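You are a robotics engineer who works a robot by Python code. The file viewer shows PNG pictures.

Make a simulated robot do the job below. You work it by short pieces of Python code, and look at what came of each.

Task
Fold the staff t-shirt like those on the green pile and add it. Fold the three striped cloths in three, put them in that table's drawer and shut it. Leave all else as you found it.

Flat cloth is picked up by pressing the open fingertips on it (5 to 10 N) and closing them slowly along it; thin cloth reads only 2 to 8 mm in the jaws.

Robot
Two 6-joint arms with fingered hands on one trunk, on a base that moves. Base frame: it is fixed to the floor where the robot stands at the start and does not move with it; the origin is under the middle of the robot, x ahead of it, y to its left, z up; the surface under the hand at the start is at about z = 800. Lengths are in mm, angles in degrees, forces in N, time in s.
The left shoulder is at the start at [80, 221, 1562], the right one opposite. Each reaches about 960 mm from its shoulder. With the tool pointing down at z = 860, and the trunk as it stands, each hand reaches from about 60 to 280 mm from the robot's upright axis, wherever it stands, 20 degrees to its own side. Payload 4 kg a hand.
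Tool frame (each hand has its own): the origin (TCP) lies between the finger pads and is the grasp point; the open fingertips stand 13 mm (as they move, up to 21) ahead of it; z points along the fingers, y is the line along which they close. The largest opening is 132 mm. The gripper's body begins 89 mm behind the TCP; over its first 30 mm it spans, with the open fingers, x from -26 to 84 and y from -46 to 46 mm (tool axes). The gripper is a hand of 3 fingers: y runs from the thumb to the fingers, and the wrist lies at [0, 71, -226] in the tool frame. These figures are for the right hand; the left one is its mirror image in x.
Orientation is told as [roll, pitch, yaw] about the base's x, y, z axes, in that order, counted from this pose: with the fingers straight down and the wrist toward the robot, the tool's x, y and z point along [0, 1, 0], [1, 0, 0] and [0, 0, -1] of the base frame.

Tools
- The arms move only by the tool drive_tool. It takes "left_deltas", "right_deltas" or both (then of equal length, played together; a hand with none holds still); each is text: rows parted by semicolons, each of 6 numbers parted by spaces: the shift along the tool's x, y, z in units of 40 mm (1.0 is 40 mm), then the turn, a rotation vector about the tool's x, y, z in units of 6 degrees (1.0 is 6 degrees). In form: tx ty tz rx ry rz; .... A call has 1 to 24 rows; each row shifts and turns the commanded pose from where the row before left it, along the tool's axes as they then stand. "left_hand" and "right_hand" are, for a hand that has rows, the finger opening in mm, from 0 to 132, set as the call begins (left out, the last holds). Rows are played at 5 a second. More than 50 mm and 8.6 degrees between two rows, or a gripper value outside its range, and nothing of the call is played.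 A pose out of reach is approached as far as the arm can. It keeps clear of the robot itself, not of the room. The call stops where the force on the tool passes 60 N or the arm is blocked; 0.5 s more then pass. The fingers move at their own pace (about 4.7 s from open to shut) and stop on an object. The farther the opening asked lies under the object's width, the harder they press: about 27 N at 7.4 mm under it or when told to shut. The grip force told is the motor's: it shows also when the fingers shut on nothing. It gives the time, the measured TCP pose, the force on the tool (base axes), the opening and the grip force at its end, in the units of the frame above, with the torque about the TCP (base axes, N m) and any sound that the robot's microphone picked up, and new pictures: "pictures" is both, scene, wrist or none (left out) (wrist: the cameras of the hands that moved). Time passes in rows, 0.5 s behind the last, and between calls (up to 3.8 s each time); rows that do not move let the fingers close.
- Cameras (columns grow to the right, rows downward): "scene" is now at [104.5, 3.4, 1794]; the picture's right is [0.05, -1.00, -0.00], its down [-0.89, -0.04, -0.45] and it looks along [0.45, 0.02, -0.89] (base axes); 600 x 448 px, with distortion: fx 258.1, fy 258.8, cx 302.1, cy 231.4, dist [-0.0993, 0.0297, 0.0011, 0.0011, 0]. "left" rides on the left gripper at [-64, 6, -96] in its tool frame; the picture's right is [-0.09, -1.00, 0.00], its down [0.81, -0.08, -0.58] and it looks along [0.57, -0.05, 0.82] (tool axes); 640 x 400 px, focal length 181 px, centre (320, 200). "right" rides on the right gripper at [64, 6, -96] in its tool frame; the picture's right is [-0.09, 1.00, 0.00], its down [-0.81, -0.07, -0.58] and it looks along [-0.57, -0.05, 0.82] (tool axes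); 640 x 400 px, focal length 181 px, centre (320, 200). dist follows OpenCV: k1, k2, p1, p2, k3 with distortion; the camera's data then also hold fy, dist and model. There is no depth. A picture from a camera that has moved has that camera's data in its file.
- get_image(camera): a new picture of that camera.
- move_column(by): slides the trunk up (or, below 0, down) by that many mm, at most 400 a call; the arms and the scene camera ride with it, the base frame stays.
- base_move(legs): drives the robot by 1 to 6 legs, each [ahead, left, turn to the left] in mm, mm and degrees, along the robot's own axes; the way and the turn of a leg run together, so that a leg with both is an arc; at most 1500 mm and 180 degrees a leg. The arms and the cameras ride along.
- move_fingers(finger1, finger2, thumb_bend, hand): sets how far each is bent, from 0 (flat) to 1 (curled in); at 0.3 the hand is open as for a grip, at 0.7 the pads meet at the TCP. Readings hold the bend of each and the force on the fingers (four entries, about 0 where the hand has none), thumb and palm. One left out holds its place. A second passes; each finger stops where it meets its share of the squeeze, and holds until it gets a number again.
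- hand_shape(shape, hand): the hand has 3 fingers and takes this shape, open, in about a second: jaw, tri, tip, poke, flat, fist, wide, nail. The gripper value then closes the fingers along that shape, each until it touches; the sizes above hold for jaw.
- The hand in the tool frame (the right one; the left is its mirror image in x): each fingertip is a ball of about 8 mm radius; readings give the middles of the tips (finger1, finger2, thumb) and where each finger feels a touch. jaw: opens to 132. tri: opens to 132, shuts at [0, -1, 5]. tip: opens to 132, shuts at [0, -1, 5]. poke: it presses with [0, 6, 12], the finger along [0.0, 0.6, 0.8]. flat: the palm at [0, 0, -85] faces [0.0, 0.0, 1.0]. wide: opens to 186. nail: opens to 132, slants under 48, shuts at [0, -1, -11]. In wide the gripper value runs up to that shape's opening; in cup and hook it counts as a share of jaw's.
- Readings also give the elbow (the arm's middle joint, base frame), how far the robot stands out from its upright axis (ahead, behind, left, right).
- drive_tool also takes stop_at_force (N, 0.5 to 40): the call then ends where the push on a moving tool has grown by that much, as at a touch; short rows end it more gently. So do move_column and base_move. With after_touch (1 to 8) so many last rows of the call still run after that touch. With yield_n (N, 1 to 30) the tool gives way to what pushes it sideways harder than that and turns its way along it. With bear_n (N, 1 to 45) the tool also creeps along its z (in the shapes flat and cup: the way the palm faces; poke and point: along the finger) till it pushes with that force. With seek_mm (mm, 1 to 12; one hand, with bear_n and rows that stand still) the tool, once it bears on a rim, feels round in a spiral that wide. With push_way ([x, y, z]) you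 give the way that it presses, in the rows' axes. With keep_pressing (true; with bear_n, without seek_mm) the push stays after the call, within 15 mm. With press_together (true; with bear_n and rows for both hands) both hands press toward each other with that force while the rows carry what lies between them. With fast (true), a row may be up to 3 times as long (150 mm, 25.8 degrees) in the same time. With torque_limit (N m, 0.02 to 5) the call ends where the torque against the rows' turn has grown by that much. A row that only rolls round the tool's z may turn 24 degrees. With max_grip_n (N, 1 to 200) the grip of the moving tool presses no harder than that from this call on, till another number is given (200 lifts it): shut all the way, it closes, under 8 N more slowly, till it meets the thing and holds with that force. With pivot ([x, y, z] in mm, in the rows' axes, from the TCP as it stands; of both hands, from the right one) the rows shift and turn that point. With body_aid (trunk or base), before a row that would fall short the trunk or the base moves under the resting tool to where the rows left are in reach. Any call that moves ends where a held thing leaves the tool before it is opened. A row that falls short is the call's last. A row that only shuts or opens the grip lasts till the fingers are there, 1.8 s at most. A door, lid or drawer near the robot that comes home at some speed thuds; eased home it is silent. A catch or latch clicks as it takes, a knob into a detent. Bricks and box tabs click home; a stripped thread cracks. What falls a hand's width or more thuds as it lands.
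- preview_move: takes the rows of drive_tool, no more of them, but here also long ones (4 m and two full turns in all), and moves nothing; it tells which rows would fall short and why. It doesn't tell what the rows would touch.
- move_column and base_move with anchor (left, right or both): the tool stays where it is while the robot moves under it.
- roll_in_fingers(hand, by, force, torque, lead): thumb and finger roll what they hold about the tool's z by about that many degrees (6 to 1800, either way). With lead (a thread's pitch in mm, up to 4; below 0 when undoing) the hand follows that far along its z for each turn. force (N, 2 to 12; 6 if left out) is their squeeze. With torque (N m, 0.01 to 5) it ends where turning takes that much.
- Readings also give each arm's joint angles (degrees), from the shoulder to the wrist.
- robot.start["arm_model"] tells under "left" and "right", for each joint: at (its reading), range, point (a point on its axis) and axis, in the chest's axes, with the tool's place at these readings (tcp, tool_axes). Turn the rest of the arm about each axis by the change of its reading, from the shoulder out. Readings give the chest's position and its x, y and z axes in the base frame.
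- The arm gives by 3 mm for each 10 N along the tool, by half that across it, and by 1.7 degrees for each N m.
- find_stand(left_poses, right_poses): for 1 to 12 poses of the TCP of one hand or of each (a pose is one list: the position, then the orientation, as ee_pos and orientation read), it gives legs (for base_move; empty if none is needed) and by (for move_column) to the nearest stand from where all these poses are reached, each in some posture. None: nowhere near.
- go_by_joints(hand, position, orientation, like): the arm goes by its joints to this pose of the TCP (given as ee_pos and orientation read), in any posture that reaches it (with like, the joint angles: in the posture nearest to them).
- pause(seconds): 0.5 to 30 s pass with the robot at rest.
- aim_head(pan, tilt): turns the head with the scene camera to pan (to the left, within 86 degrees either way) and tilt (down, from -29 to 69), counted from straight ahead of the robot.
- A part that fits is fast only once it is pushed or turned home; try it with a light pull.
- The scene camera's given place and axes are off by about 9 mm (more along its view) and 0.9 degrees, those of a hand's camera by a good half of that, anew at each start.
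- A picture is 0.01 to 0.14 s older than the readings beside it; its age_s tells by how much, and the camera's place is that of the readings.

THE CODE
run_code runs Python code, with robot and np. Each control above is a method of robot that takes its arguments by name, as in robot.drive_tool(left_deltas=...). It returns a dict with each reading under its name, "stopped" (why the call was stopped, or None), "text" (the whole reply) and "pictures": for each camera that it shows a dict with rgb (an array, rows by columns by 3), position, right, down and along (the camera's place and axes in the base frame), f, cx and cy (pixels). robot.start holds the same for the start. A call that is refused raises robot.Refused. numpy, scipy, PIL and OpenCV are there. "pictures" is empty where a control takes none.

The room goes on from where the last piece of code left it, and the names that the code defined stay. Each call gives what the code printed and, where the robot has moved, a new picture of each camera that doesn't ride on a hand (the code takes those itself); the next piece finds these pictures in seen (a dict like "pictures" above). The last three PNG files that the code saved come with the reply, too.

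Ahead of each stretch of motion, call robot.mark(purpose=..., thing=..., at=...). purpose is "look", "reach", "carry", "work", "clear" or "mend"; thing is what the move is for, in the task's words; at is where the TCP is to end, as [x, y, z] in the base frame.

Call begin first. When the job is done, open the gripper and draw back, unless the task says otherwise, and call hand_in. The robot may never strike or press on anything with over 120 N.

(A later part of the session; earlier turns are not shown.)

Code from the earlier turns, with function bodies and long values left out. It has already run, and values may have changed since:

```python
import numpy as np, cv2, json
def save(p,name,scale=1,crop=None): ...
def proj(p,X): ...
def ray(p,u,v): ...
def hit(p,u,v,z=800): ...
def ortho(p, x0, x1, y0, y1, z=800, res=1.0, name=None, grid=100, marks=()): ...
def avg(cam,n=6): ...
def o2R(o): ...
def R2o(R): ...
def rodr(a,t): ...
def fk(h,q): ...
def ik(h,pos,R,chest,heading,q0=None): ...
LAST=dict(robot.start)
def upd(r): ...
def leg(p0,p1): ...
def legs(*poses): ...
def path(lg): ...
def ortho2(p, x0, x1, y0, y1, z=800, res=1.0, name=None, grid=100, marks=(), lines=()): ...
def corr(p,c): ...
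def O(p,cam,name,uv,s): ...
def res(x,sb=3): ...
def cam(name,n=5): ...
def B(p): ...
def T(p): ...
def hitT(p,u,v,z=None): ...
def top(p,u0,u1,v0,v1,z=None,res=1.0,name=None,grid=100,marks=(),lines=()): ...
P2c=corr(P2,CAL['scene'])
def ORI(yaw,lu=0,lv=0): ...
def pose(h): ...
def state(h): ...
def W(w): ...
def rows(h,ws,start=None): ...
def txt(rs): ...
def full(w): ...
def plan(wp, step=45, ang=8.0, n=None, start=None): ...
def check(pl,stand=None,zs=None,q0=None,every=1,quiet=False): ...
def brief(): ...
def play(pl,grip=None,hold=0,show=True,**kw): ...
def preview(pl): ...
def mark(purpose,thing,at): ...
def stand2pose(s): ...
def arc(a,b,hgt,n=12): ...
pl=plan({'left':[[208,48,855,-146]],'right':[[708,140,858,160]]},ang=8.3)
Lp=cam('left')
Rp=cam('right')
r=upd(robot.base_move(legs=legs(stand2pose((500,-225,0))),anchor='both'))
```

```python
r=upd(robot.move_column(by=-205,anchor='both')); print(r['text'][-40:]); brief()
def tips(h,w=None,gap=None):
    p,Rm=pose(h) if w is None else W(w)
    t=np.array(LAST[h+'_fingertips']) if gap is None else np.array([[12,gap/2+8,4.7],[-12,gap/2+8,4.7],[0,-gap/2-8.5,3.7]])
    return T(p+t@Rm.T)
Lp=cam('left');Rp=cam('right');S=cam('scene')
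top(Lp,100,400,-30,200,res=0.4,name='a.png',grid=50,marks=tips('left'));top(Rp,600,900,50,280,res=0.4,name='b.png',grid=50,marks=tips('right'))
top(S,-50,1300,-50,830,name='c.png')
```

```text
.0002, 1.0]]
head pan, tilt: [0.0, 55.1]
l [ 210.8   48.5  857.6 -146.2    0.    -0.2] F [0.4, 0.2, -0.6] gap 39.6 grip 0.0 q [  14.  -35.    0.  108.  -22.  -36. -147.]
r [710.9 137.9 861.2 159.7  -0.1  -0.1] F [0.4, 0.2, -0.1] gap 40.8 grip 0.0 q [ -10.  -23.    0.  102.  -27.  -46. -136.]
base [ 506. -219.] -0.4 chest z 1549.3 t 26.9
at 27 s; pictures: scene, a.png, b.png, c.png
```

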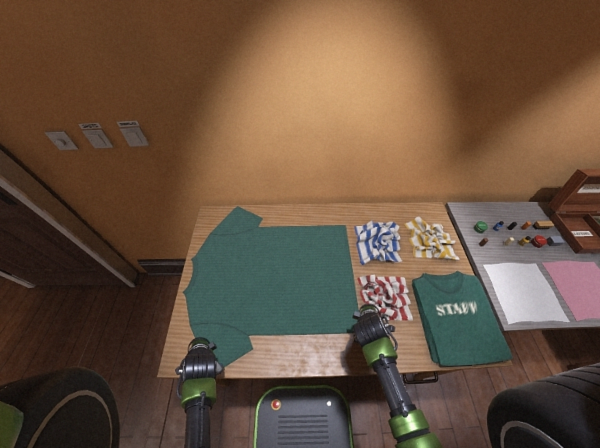

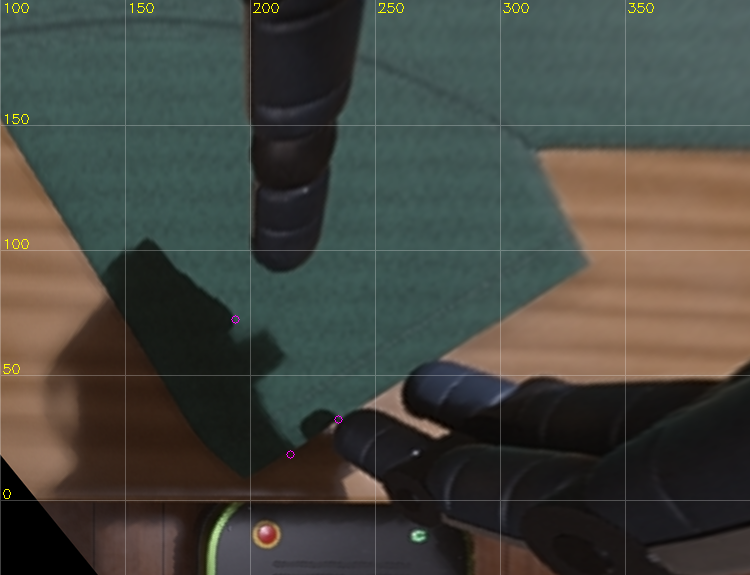

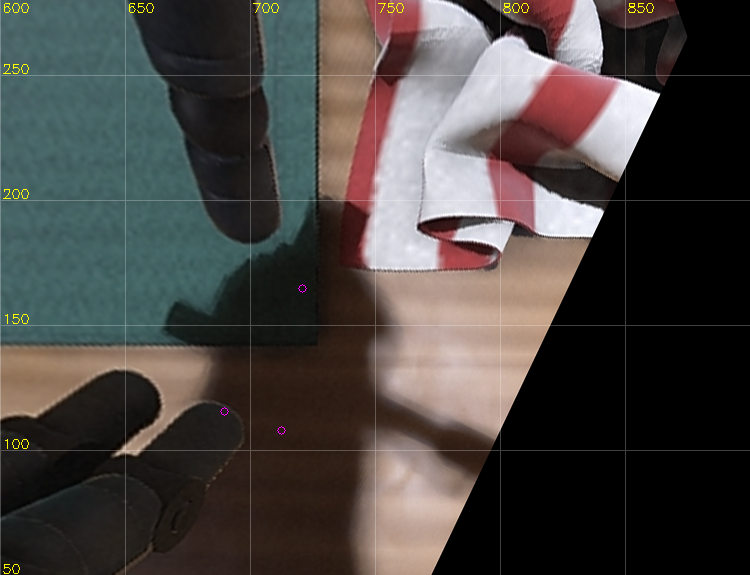

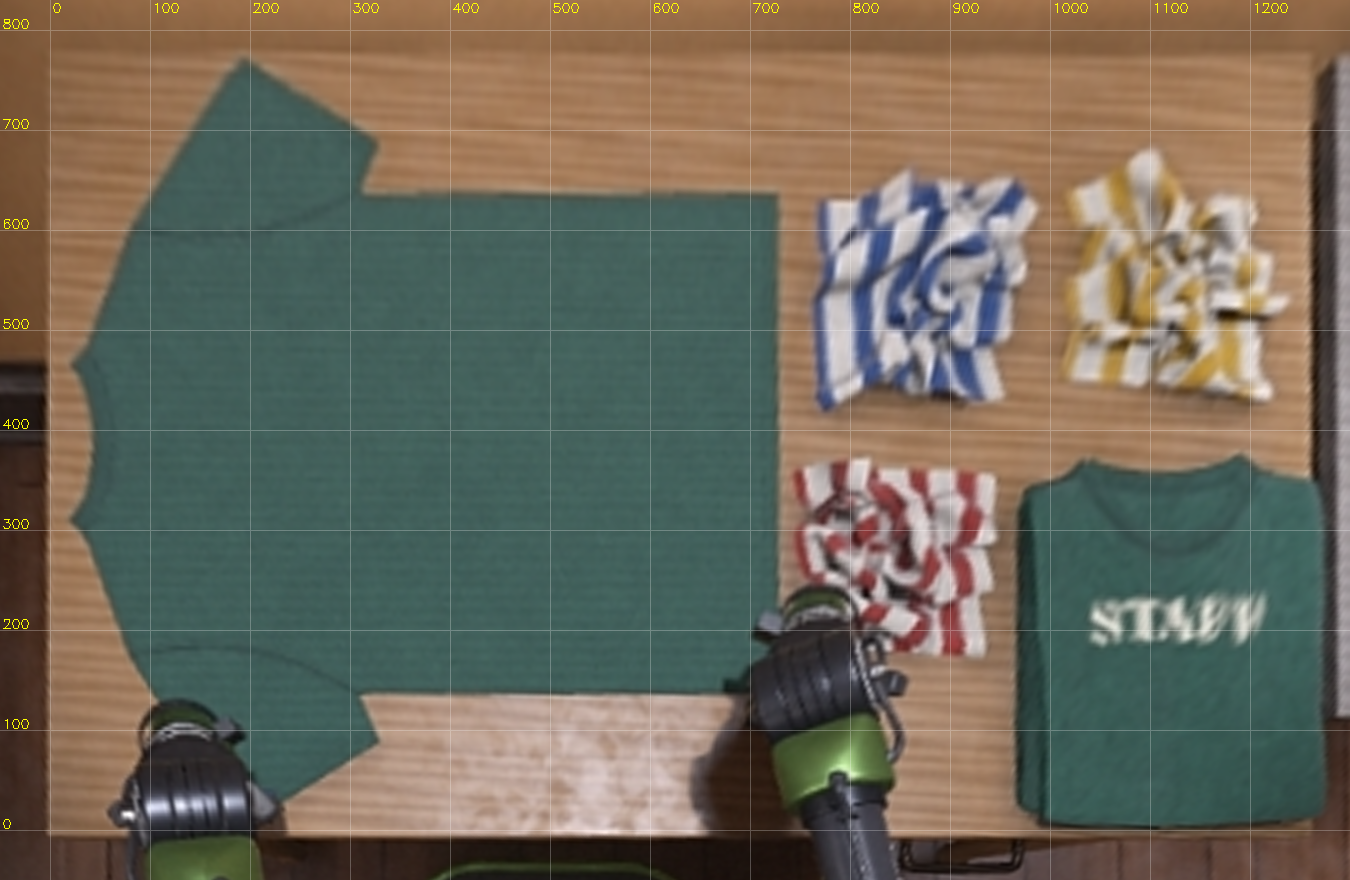

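```python
print(r['stopped'],r['text'])
print(robot.get_image(camera='scene')['text'][:300])
```

```text
None time: 26.9
left_ee_pos: [331.3, -312.3, 857.6]
left_orientation: [0.1, 0.2, -60.6]
left_ft_force: [0.4, 0.2, -0.6]
left_moment: [0.0, 0.05, 0.01]
left_finger_gap: 39.6
left_gripper_force: 0.0
left_shape: jaw
left_bend: [0.58, 0.58, 0.58]
left_finger forces: [0.1, 0.0, 0.0, 0.1, 0.0, 0.1]
left_fingertips: [[-12.5, 28.1, 4.6], [11.4, 27.4, 4.5], [-0.5, -28.9, 3.2]]
left_joint angles: [14.5, -34.9, 0.0, 107.8, -21.5, -36.3, -147.0]
left_elbow: [419.0, -686.0, 1220.0]
left hand out of reach, approached as far as the arm can: row 1
right_ee_pos: [836.8, -261.5, 861.2]
right_orientation: [0.1, 0.1, -114.7]
right_ft_force: [0.4, 0.2, -0.1]
right_moment: [-0.03, 0.05, 0.01]
right_finger_gap: 40.8
right_gripper_force: 0.0
right_shape: jaw
right_bend: [0.58, 0.58, 0.58]
right_finger forces: [0.0, 0.0, 0.1, 0.0, 0.0, 0.0]
right_fingertips: [[12.1, 27.7, 5.2], [-11.9, 28.4, 4.7], [0.2, -28.4, 3.8]]
right_joint angles: [-10.5, -23.0, 0.0, 102.0, -26.9, -46.3, -136.5]
right_elbow: [839.0, -653.0, 1189.0]
trunk travel left (down, up): [-802.0, 38.0]
robot x, y, heading: [605.1, -601.6, 85.2]
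stands out: [430.0, 290.0, 370.0, 300.0]
chest position: [601.7, -602.8, 1549.3]
chest axes: [[0.0836, 0.9965, -0.0002], [-0.9965, 0.0836, 0.0001], [0.0001, 0.0002, 1.0]]
head pan, tilt: [0.0, 55.1]
taken
at 27 s; pictures: none, as the robot has not moved
```

```python
gl=[206,52,822,-146]; gr=[703,151,822,172]
pl=plan({'left':[gl],'right':[gr]},step=20); check(pl); preview(pl)
st={'left':full(gl),'right':full(gr)}
pf=plan({'left':arc(gl,[200,445,822,-165,0,15],140),'right':arc(gr,[703,350,822,172,0,15],70)},step=35,start=st)
check(pf,every=3,quiet=True)
preview({h:np.vstack([pl[h],pf[h]]) for h in pl})
```

```text
l [ 209.   50.  846. -146.    0.   -0.] [  15.  -33.    0.  105.  -22.  -35. -146.] e0 elbow [ 326. -312. 1216.]
l [ 208.   51.  834. -146.    0.   -0.] [  15.  -32.    0.  102.  -23.  -34. -146.] e0 elbow [ 326. -306. 1212.]
l [ 206.   52.  822. -146.    0.    0.] [  16.  -31.    0.  100.  -23.  -32. -146.] e0 elbow [ 325. -300. 1209.]
left worst 0.0 maxdq 3 elbow zmin 1209
r [708. 142. 848. 164.  -0.  -0.] [ -10.  -22.    0.   99.  -24.  -43. -142.] e0 elbow [ 740. -247. 1187.]
r [706. 147. 835. 168.  -0.  -0.] [  -9.  -20.    0.   95.  -21.  -39. -147.] e0 elbow [ 738. -240. 1185.]
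r [703. 151. 822. 172.   0.   0.] [  -8.  -19.    0.   92.  -17.  -36. -153.] e0 elbow [ 736. -233. 1183.]
right worst 0.0 maxdq 6 elbow zmin 1183
left hand would fall short: row 3 (row 3: the arm would meet the robot's body; short by 12.0 mm and 0.0 degrees; no clear posture reaches the last pose from here; it does with the base 71.0 mm ahead and 71.0 to the left; it does with the tool turned by [13.0, 7.0, 0.0] degrees about the base axes; with body_aid the robot looks for a place from which the rows are in reach)
left fingertips at the last pose, as now bent (base frame): [[330.0, -338.0, 816.0], [351.0, -326.0, 816.0], [313.0, -282.0, 817.0]]
right fingertips at the last pose, as now bent (base frame): [[836.0, -277.0, 815.0], [813.0, -271.0, 815.0], [837.0, -218.0, 816.0]]
left worst 33.3 maxdq 23 elbow zmin 1173
right worst 0.0 maxdq 19 elbow zmin 1173
left hand would fall short: row 3, 18, 19 (row 3: the arm would meet the robot's body; short by 12.0 mm and 0.0 degrees; the last pose is in reach with the trunk moved by -200.0 mm; with body_aid the robot looks for a place from which the rows are in reach)
left fingertips at the last pose, as now bent (base frame): [[344.0, 55.0, 824.0], [368.0, 59.0, 822.0], [346.0, 111.0, 809.0]]
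right fingertips at the last pose, as now bent (base frame): [[852.0, -78.0, 823.0], [828.0, -73.0, 822.0], [852.0, -22.0, 809.0]]
at 27 s; pictures: scene
```

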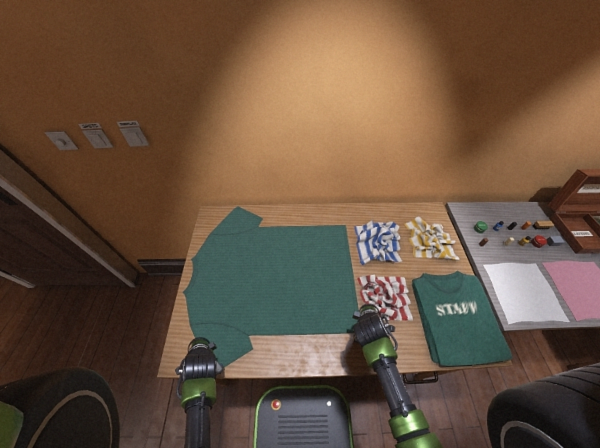

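```python
r=upd(robot.base_move(legs=legs(stand2pose((440,-235,0))),anchor='both')); print(r['text'][-40:]); brief()
gr=[703,151,822,165]
pl=plan({'left':[gl],'right':[gr]},step=20); check(pl)
st={'left':full(gl),'right':full(gr)}
pf=plan({'left':arc(gl,[200,445,822,-165,0,15],140),'right':arc(gr,[703,350,822,165,0,15],70)},step=35,start=st)
preview({h:np.vstack([pl[h],pf[h]]) for h in pl})
```

```text
.0006, 1.0]]
head pan, tilt: [0.0, 55.0]
l [ 213.4   48.8  857.4 -146.3    0.2   -0.2] F [0.0, 0.3, -0.4] gap 39.6 grip 0.0 q [ -14.  -32.    0.  107.  -38.  -51. -114.]
r [713.7 138.1 860.5 159.6   0.    0.1] F [-0.2, 0.1, 0.4] gap 40.8 grip 0.0 q [   7.  -21.    0.  101.  -13.  -41. -160.]
base [ 443. -237.] 0.0 chest z 1549.5 t 29.0
l [ 211.   50.  846. -146.    0.   -0.] [ -12.  -31.    0.  104.  -38.  -49. -115.] e0 elbow [ 185. -318. 1209.]
l [ 208.   51.  834. -146.    0.   -0.] [ -11.  -30.    0.  101.  -38.  -47. -114.] e0 elbow [ 189. -313. 1207.]
l [ 206.   52.  822. -146.    0.    0.] [ -10.  -29.    0.   99.  -39.  -45. -114.] e0 elbow [ 193. -308. 1204.]
left worst 0.0 maxdq 3 elbow zmin 1204
r [710. 142. 848. 161.   0.   0.] [   7.  -19.    0.   97.  -12.  -39. -161.] e0 elbow [ 650. -248. 1183.]
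r [707. 147. 835. 163.   0.   0.] [   6.  -18.    0.   94.  -11.  -37. -163.] e0 elbow [ 651. -241. 1182.]
r [703. 151. 822. 165.   0.   0.] [   6.  -17.    0.   91.  -11.  -34. -164.] e0 elbow [ 653. -233. 1180.]
right worst 0.0 maxdq 4 elbow zmin 1180
left hand would fall short: row 18, 19 (row 18: the arm is stretched; short by 25.0 mm and 1.0 degrees; the last pose is in reach with the trunk moved by -200.0 mm; with body_aid the robot looks for a place from which the rows are in reach)
left fingertips at the last pose, as now bent (base frame): [[344.0, 55.0, 825.0], [368.0, 59.0, 823.0], [345.0, 111.0, 811.0]]
right fingertips at the last pose, as now bent (base frame): [[847.0, -79.0, 824.0], [825.0, -72.0, 823.0], [855.0, -23.0, 810.0]]
at 29 s; pictures: scene
```

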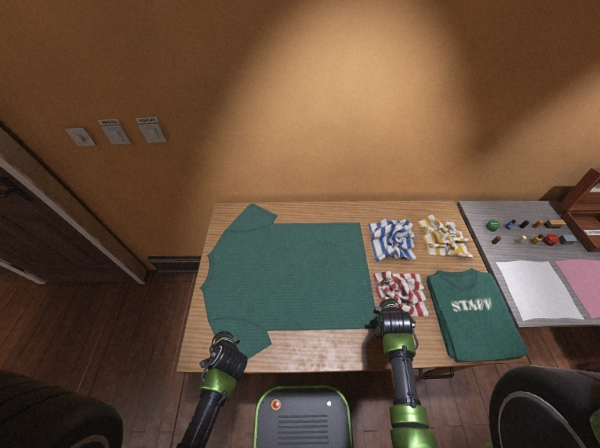

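```python
Z6='0 0 0 0 0 0'
def still(hands,n,grip=None,**kw):
    args={h+'_deltas':'; '.join([Z6]*n) for h in hands}
    if grip is not None: args.update({h+'_hand':(grip[h] if isinstance(grip,dict) else grip) for h in hands})
    r=upd(robot.drive_tool(**args,**kw))
    extra=[l for l in r['text'].split('\n') if l.split(':')[0] not in robot.start and 'joints allow' not in l]
    if r['stopped'] or extra: print('stopped:',r['stopped'],extra)
    return r
def hands(hs=('left','right'),crop=(170,90,470,290),sc=2.4,name='h.png'):
    ps=[cam(h,3) for h in hs]
    im=np.hstack([p['rgb'][crop[1]:crop[3],crop[0]:crop[2]] for p in ps])
    im=(255*(im/255.)**0.7).astype(np.uint8); save(im,name,sc); return ps
BOTH=('left','right')
gl[2]=gr[2]=820
play(plan({'left':[gl],'right':[gr]},step=20))
still(BOTH,5,bear_n=7); brief(); print(LAST['left_finger forces'],LAST['right_finger forces'])
hands(name='h0.png')
still(BOTH,9,grip=0,bear_n=7); brief(); print(LAST['left_finger forces'],LAST['right_finger forces'],LAST['left_fingertips'],LAST['right_fingertips'])
hands();
```

```text
stopped: None ["left joints allow a turn about the tool's z of: [20.0, -260.0]", "right joints allow a turn about the tool's z of: [350.0, 0.0]"]
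l [ 206.2   53.2  819.4 -145.8    0.1   -0. ] F [-0.4, 0.5, 0.1] gap 39.6 grip 0.0 q [ -11.  -30.    0.   98.  -40.  -45. -112.]
r [703.  152.1 819.8 165.1  -0.    0.2] F [0.6, 0.3, 0.1] gap 40.8 grip 0.0 q [   6.  -17.    0.   91.  -10.  -34. -164.]
base [ 443. -237.] 0.0 chest z 1549.5 t 31.1
stopped: None ['left_mean force: [-0.84, -0.53, 4.4]', 'right_mean force: [0.15, 0.01, 3.81]']
l [ 206.5   52.7  815.7 -145.8    0.     0.1] F [-1.5, -1.2, 6.7] gap 40.3 grip 0.0 q [ -10.  -29.    0.   97.  -40.  -45. -112.]
r [703.3 153.4 815.2 165.1  -0.2  -0.4] F [-0.4, -0.7, 6.7] gap 39.8 grip 0.0 q [   6.  -17.    0.   89.  -11.  -33. -164.]
base [ 443. -237.] 0.0 chest z 1549.5 t 32.5
[0.0, 0.0, 0.1, 0.0, 0.0, 0.0] [0.0, 0.0, 0.1, 0.1, 0.0, 0.0]
stopped: None ['left_mean force: [-1.45, 0.17, 6.56]', 'right_mean force: [-0.02, 1.33, 6.09]']
l [ 206.2   54.1  816.1 -145.8    0.2   -0.2] F [-1.2, 0.1, 5.6] gap 0.0 grip 26.9 q [ -11.  -29.    0.   97.  -40.  -45. -112.]
r [703.1 153.8 814.2 165.1  -0.1  -0.2] F [0.0, 1.5, 6.7] gap 0.7 grip 27.3 q [   6.  -17.    0.   89.  -11.  -33. -164.]
base [ 443. -237.] 0.0 chest z 1549.5 t 37.1
[0.0, 0.0, 0.0, 0.0, 0.0, 0.0] [0.0, 0.0, 0.0, 0.1, 0.0, 0.0] [[-12.2, 8.3, 5.8], [11.8, 7.7, 5.0], [0.0, -4.4, 3.8]] [[12.3, 2.8, 3.9], [-12.0, 1.0, 4.3], [0.8, -9.7, 1.4]]
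at 37 s; pictures: scene, h0.png, h.png
```

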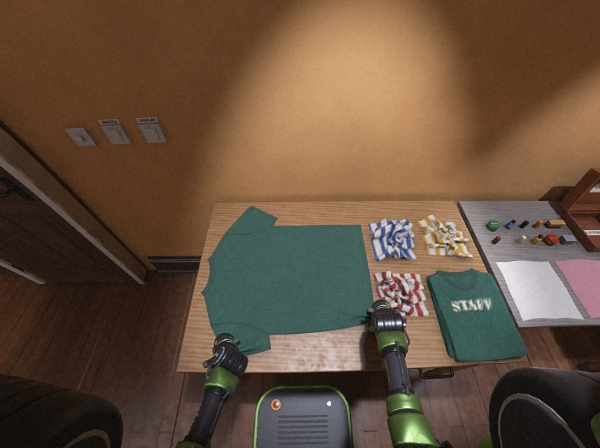

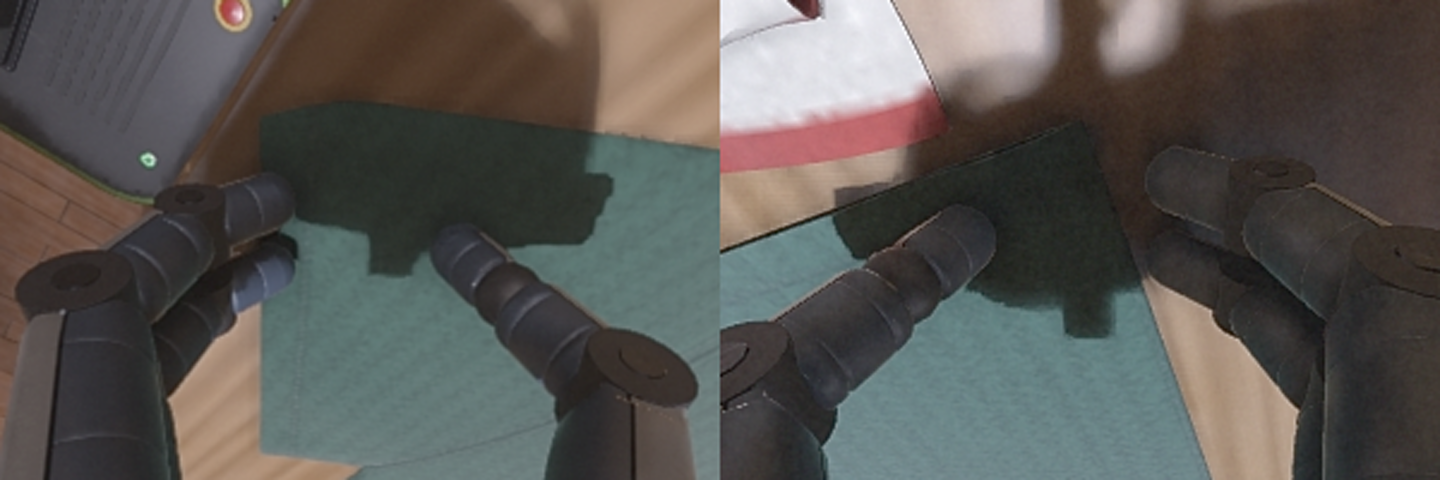

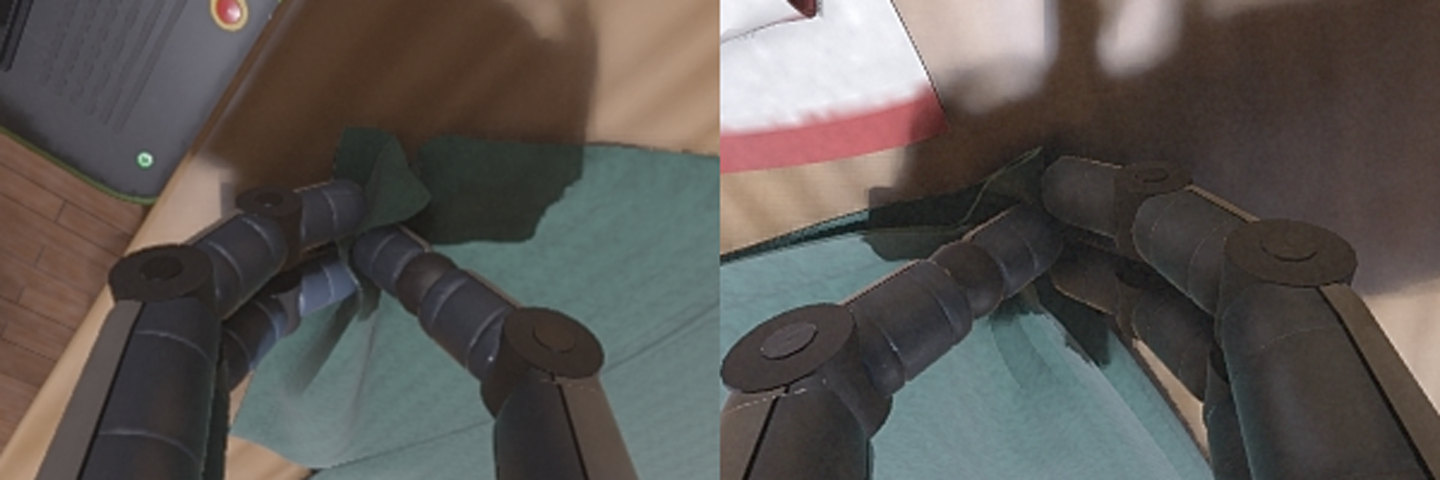

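```python
S=cam('scene');top(S,-50,950,-50,830,name='c.png')
Lp=cam('left');Rp=cam('right'); save(Rp,'r.png',2);top(Rp,500,850,50,350,res=0.4,name='b.png',grid=50,marks=tips('right'))
```

```text
at 37 s; pictures: c.png, r.png, b.png
```

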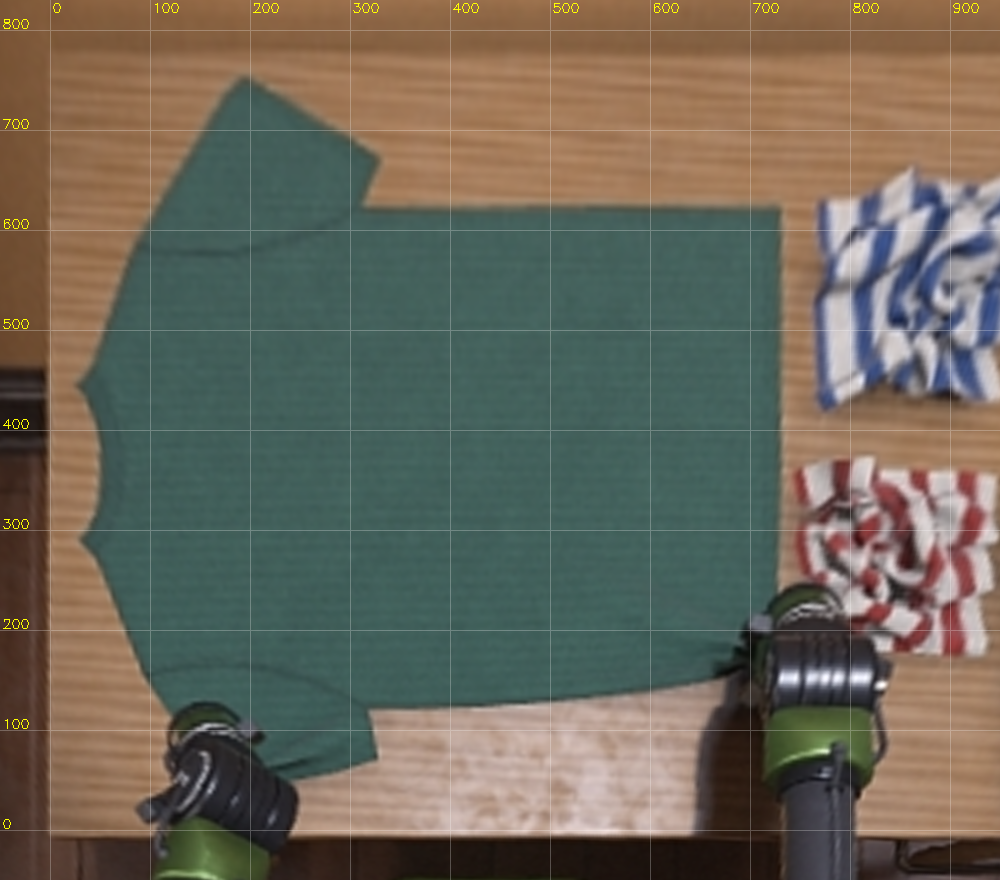

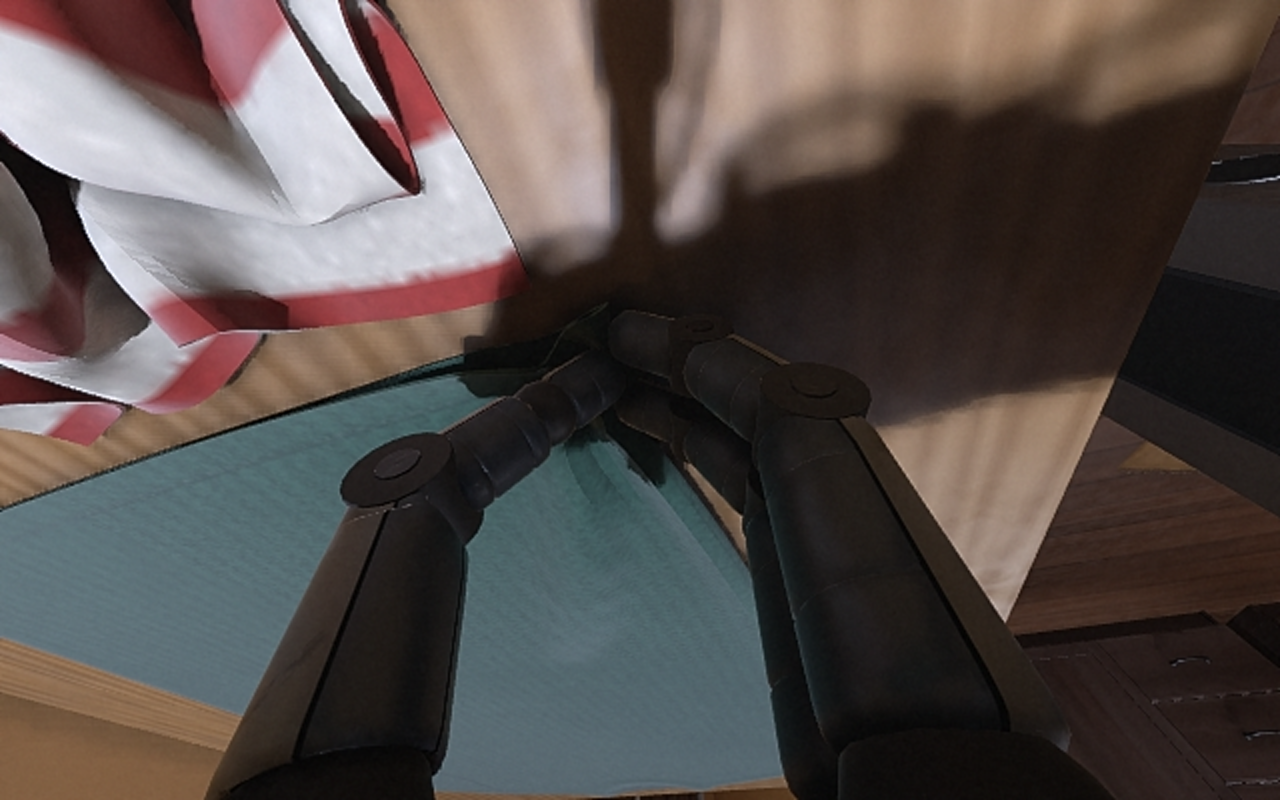

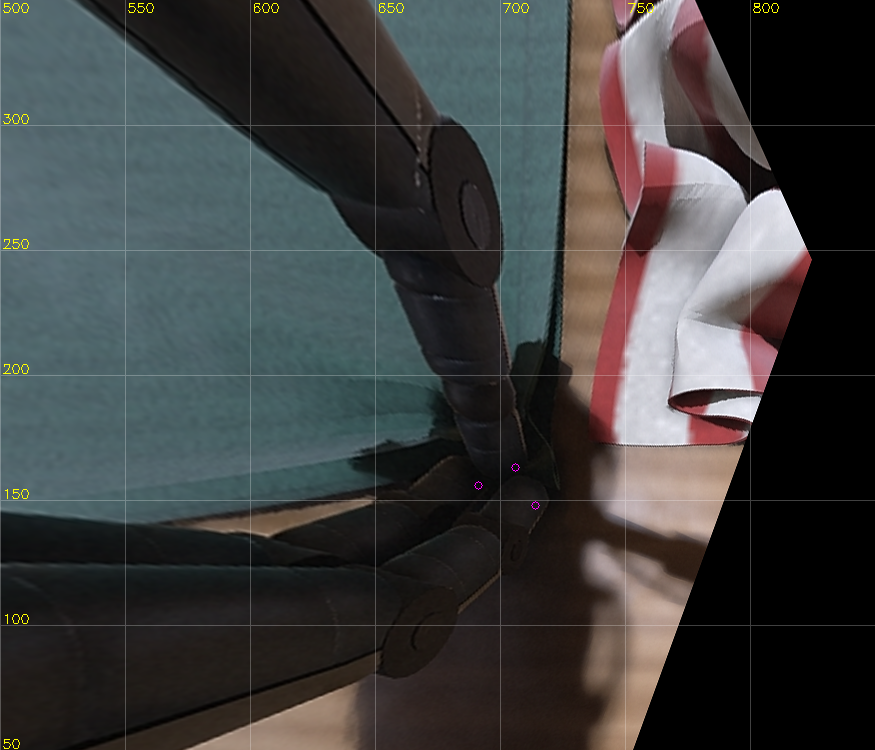

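```python
el=[203,412,824,-165,0,12]; er=[705,314,824,165,0,12]
pf=plan({'left':arc(state('left'),el,120),'right':arc(state('right'),er,58)},step=28)
print(len(pf['left'])); rr=robot.preview_move(**{h+'_deltas':txt(rows(h,w)) for h,w in pf.items()}); print(rr['text'])
if 'every row is in reach' in rr['text']:
    mark('work','staff t-shirt, near side fold',er)
    play(pf)
    S=cam('scene');top(S,-50,950,-50,830,name='c.png'); hands(crop=(0,0,640,400),sc=1.3)
```

```text
17
left hand would fall short: row 17 (row 17: the arm is stretched; short by 21.0 mm and 0.0 degrees; the last pose is in reach with the trunk moved by -150.0 mm; with body_aid the robot looks for a place from which the rows are in reach)
left fingertips at the last pose, as now bent (base frame): [[342.0, 39.0, 817.0], [365.0, 43.0, 816.0], [351.0, 53.0, 815.0]]
right fingertips at the last pose, as now bent (base frame): [[855.0, -94.0, 817.0], [833.0, -85.0, 815.0], [848.0, -79.0, 815.0]]
at 37 s; pictures: scene
```

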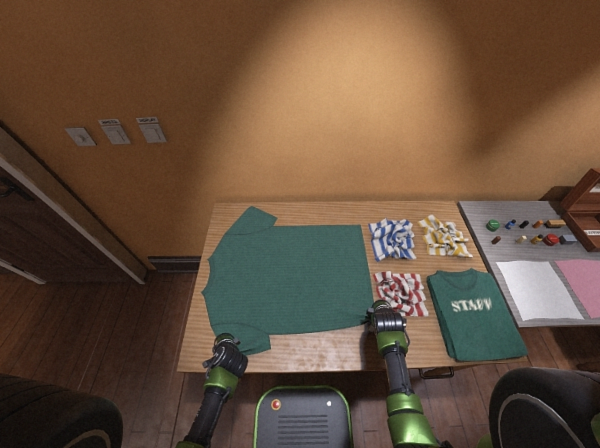

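```python
mark('work','staff t-shirt, near side fold',er)
play({h:w[:13] for h,w in pf.items()})
r=upd(robot.move_column(by=-200,anchor='both')); brief()
S=cam('scene');top(S,-50,950,-50,830,name='c.png'); hands(crop=(0,0,640,400),sc=1.3);
```

```text
stopped: None ["left joints allow a turn about the tool's z of: [10.0, -100.0]", "right joints allow a turn about the tool's z of: [130.0, 0.0]"]
l [ 204.3  351.   908.  -162.     0.    10.2] F [-0.7, 0.1, -0.9] gap 0.0 grip 27.4 q [  -1.   16.    0.   71.  -14.  -59. -158.]
r [704.6 285.4 861.7 165.1  -0.1   9.7] F [-0.3, -0.1, -0.5] gap 0.7 grip 27.0 q [   4.    6.    0.   76.  -10.  -53. -166.]
base [ 443. -237.] 0.0 chest z 1549.5 t 40.5
l [ 203.7  352.1  908.3 -162.     0.    10.2] F [-0.1, -0.1, -1.0] gap 0.0 grip 26.8 q [  -1.   20.    0.   99.  -12.  -91. -165.]
r [704.8 286.6 862.2 165.1  -0.   10.3] F [-0.1, 0.1, -0.5] gap 0.7 grip 27.1 q [   4.    8.    0.  108.   -8.  -86. -171.]
base [ 443. -237.] 0.0 chest z 1351.2 t 44.0
at 44 s; pictures: scene, c.png, h.png
```

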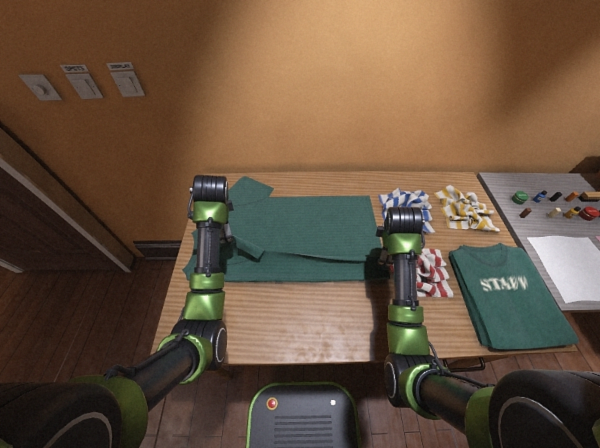

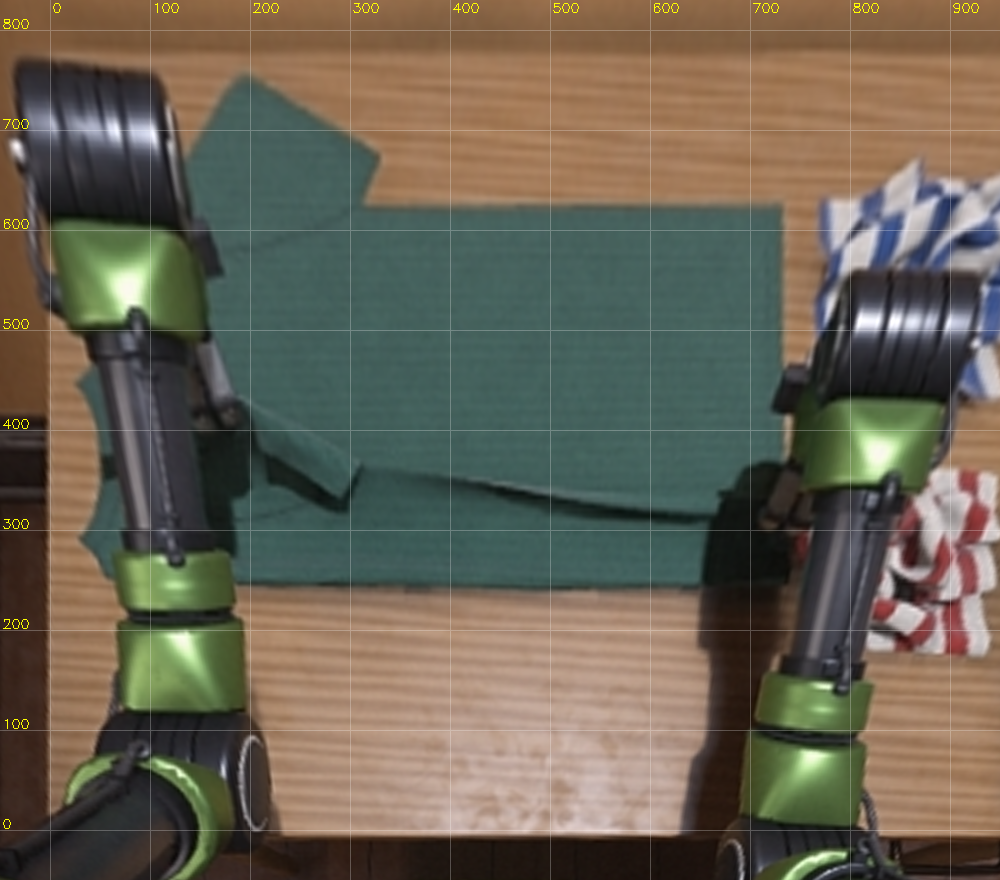

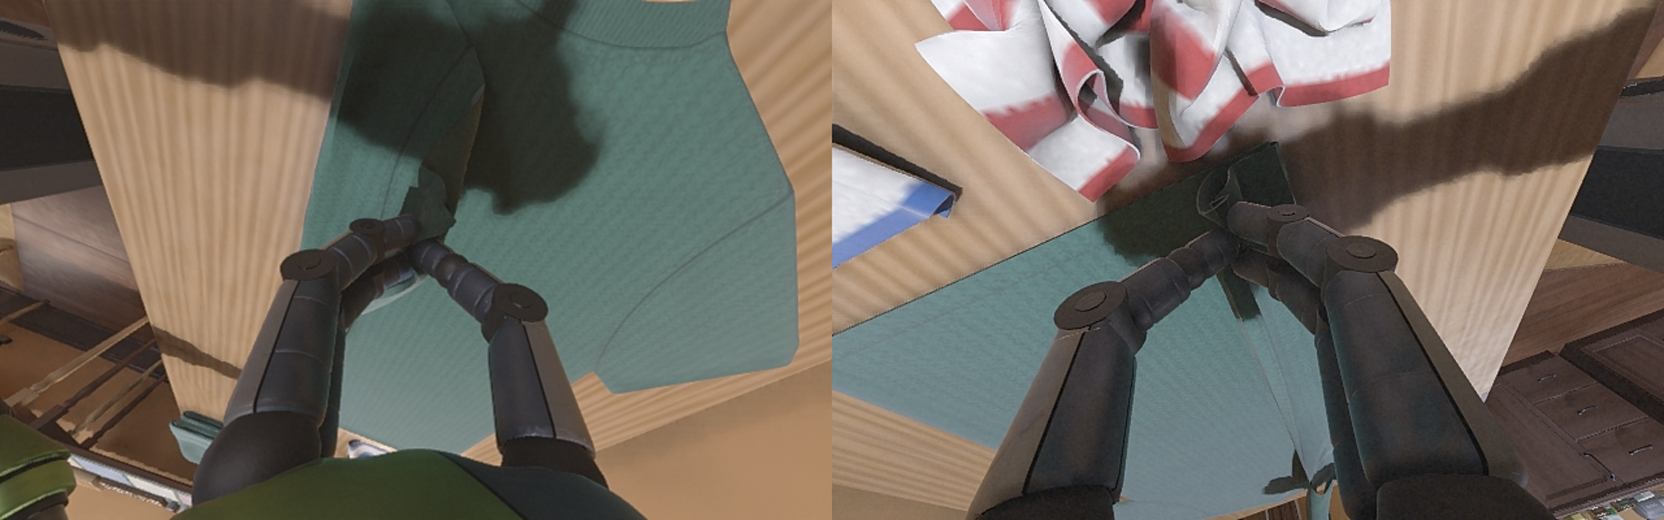

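```python
el=[203,420,824,-162,0,25]; er=[705,324,824,160,0,25]
pl=plan({'left':[[203,392,870,-162,0,18],el],'right':[[705,310,845,162,0,18],er]},step=25); check(pl,quiet=True)
play(pl)
hands(name='h0.png')
mark('clear','staff t-shirt',[705,360,870])
still(BOTH,3,grip=26); brief()
hands(name='h1.png')
pl=plan({'left':[[203,455,850,-162,0,22],[203,490,890,-162,0,10]],'right':[[705,359,850,160,0,22],[705,394,890,160,0,10]]},step=35)
play(pl,grip={'left':34,'right':34})
S=cam('scene');top(S,-50,950,-50,830,name='c.png'); hands(crop=(0,0,640,400),sc=1.3);
```

```text
left worst 0.0 maxdq 12 elbow zmin 1024
right worst 0.0 maxdq 6 elbow zmin 992
stopped: None ["left joints allow a turn about the tool's z of: [0.0, -50.0]", "right joints allow a turn about the tool's z of: [70.0, 0.0]"]
l [ 203.5  419.9  823.6 -162.     0.    24.9] F [0.1, -1.6, -0.8] gap 0.0 grip 27.2 q [  -1.   39.    0.   54.  -12.  -79. -163.]
r [705.1 323.2 822.9 159.9   0.1  24.8] F [-0.4, 0.0, 0.3] gap 0.5 grip 27.0 q [   2.   21.    0.   82.  -12.  -89. -167.]
base [ 443. -237.] 0.0 chest z 1351.3 t 46.6
stopped: None ['left_mean force: [0.06, -1.59, -0.14]', 'right_mean force: [-0.74, -0.41, 1.35]']
l [ 203.5  419.9  824.  -162.    -0.    24.8] F [0.4, -1.8, 0.8] gap 26.4 grip 0.2 q [  -1.   39.    0.   54.  -12.  -79. -163.]
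r [705.  323.1 823.6 159.9   0.1  24.7] F [-1.1, -0.7, 2.4] gap 25.9 grip 0.0 q [   2.   21.    0.   82.  -12.  -89. -167.]
base [ 443. -237.] 0.0 chest z 1351.3 t 48.5
stopped: None ["left joints allow a turn about the tool's z of: [10.0, -60.0]", "right joints allow a turn about the tool's z of: [80.0, 0.0]"]
l [ 202.5  490.   889.2 -162.     0.1   10.3] F [0.1, -0.4, -0.8] gap 33.8 grip 0.0 q [  -1.   41.    0.   61.  -12.  -74. -162.]
r [705.7 394.6 889.  160.    0.1  10.3] F [0.3, -0.4, -0.1] gap 34.1 grip 0.1 q [   2.   25.    0.   88.  -12.  -84. -165.]
base [ 443. -237.] 0.0 chest z 1351.2 t 49.8
at 50 s; pictures: scene, h1.png, c.png, h.png
```

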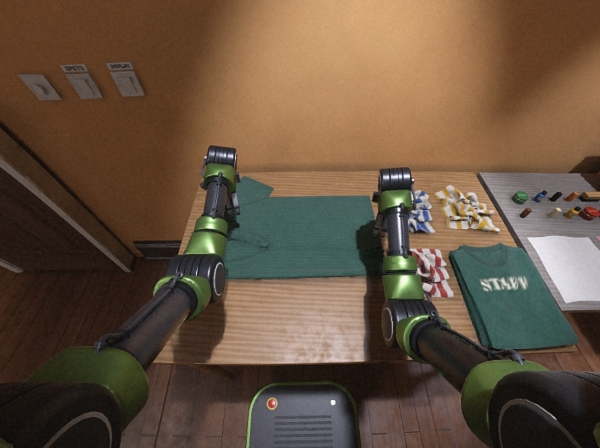

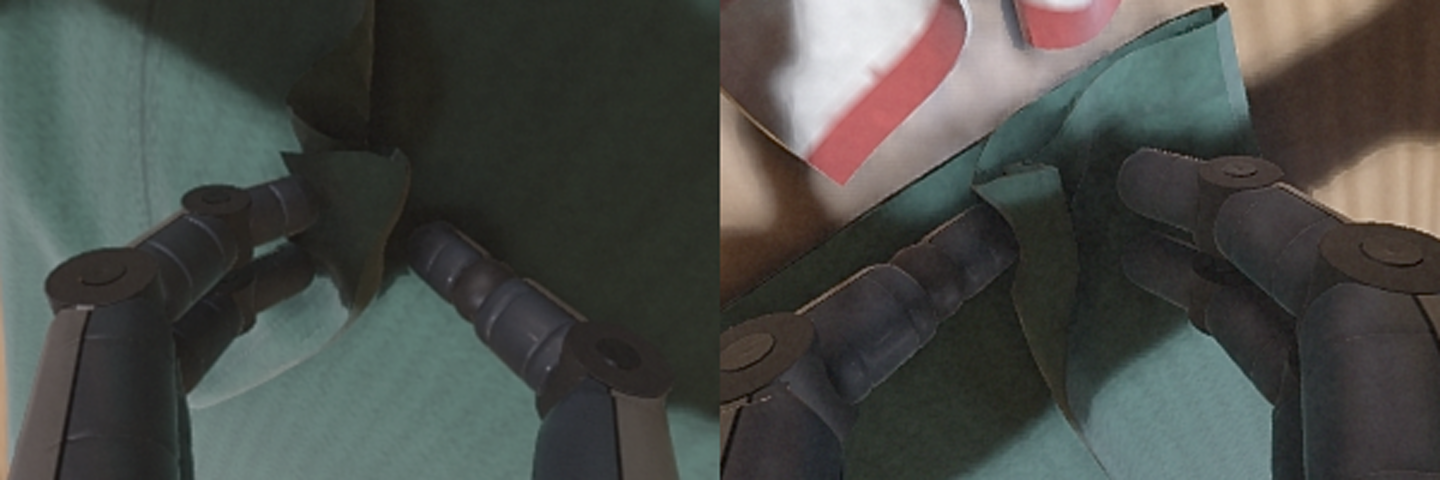

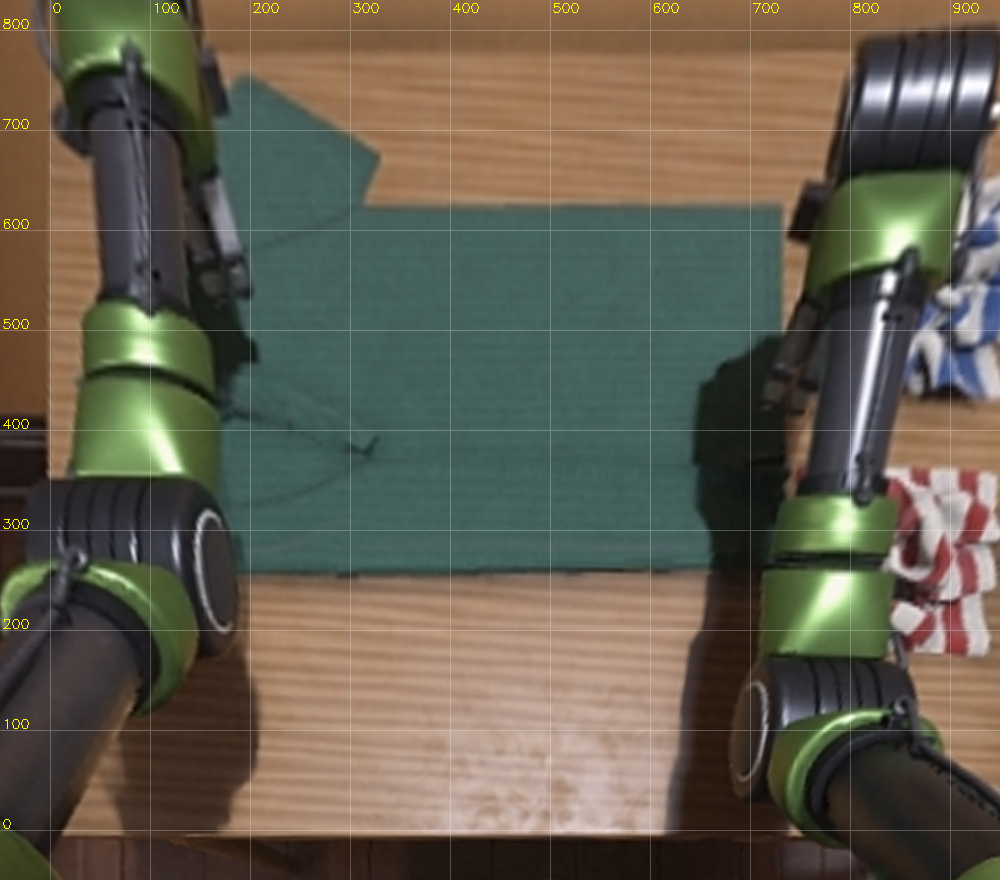

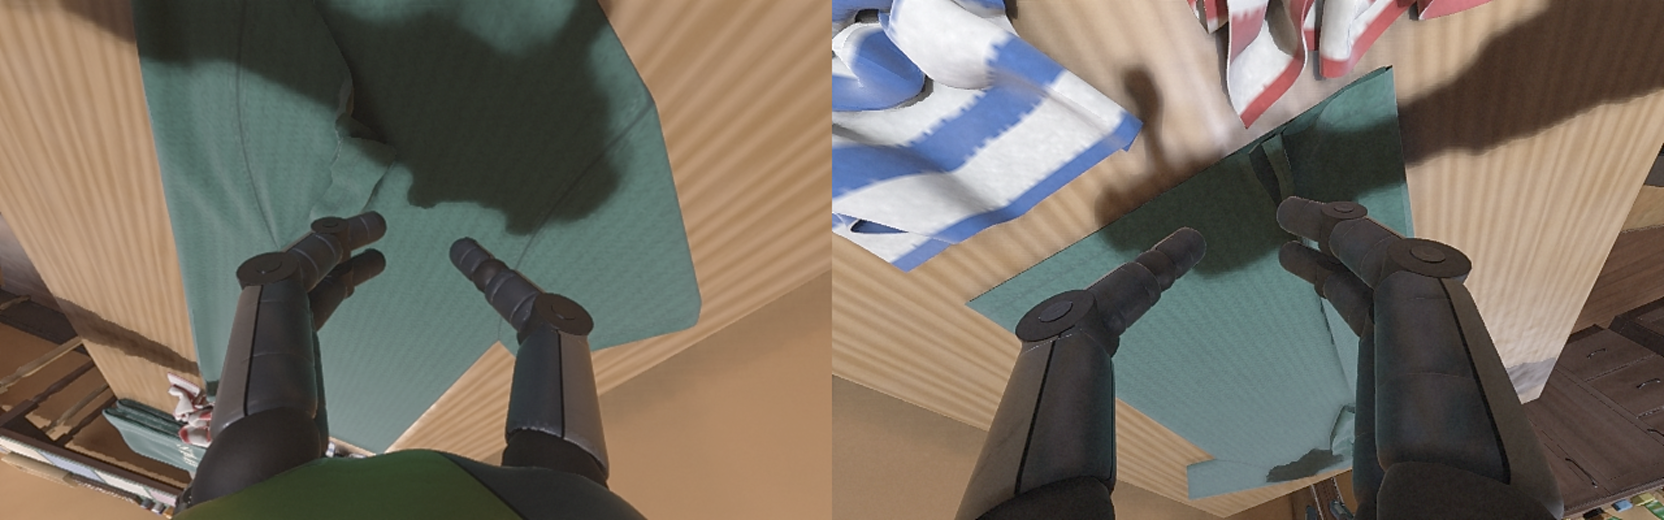

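```python
print('baseboard',hitT(P2c,185,243,0),hitT(P2c,175,241.5,0))
mark('reach','staff t-shirt, far sleeve and hem',[708,615,850])
r=upd(robot.base_move(legs=legs(stand2pose((443,-40,0))))); print(r['stopped'],r['text'][-40:]); brief()
S=cam('scene');top(S,-50,950,-50,830,name='c.png')
Lp=cam('left');Rp=cam('right')
top(Lp,50,400,550,830,res=0.5,name='a.png',grid=50,marks=tips('left'));top(Rp,550,850,450,730,res=0.5,name='b.png',grid=50,marks=tips('right'))
```

```text
baseboard [-596.77  781.68    0.  ] [-689.79  798.06    0.  ]
None .0031, 1.0]]
head pan, tilt: [0.0, 55.1]
l [ 204.7  686.   889.6 -162.2    0.1   10.3] F [-0.5, -0.7, -1.3] gap 33.8 grip 0.1 q [  -1.   41.    0.   61.  -12.  -74. -162.]
r [707.5 588.7 889.  159.8   0.   10.3] F [0.2, 0.6, 0.2] gap 34.1 grip 0.0 q [   2.   25.    0.   88.  -12.  -84. -165.]
base [442. -44.] -0.1 chest z 1351.2 t 52.5
at 52 s; pictures: scene, c.png, a.png, b.png
```

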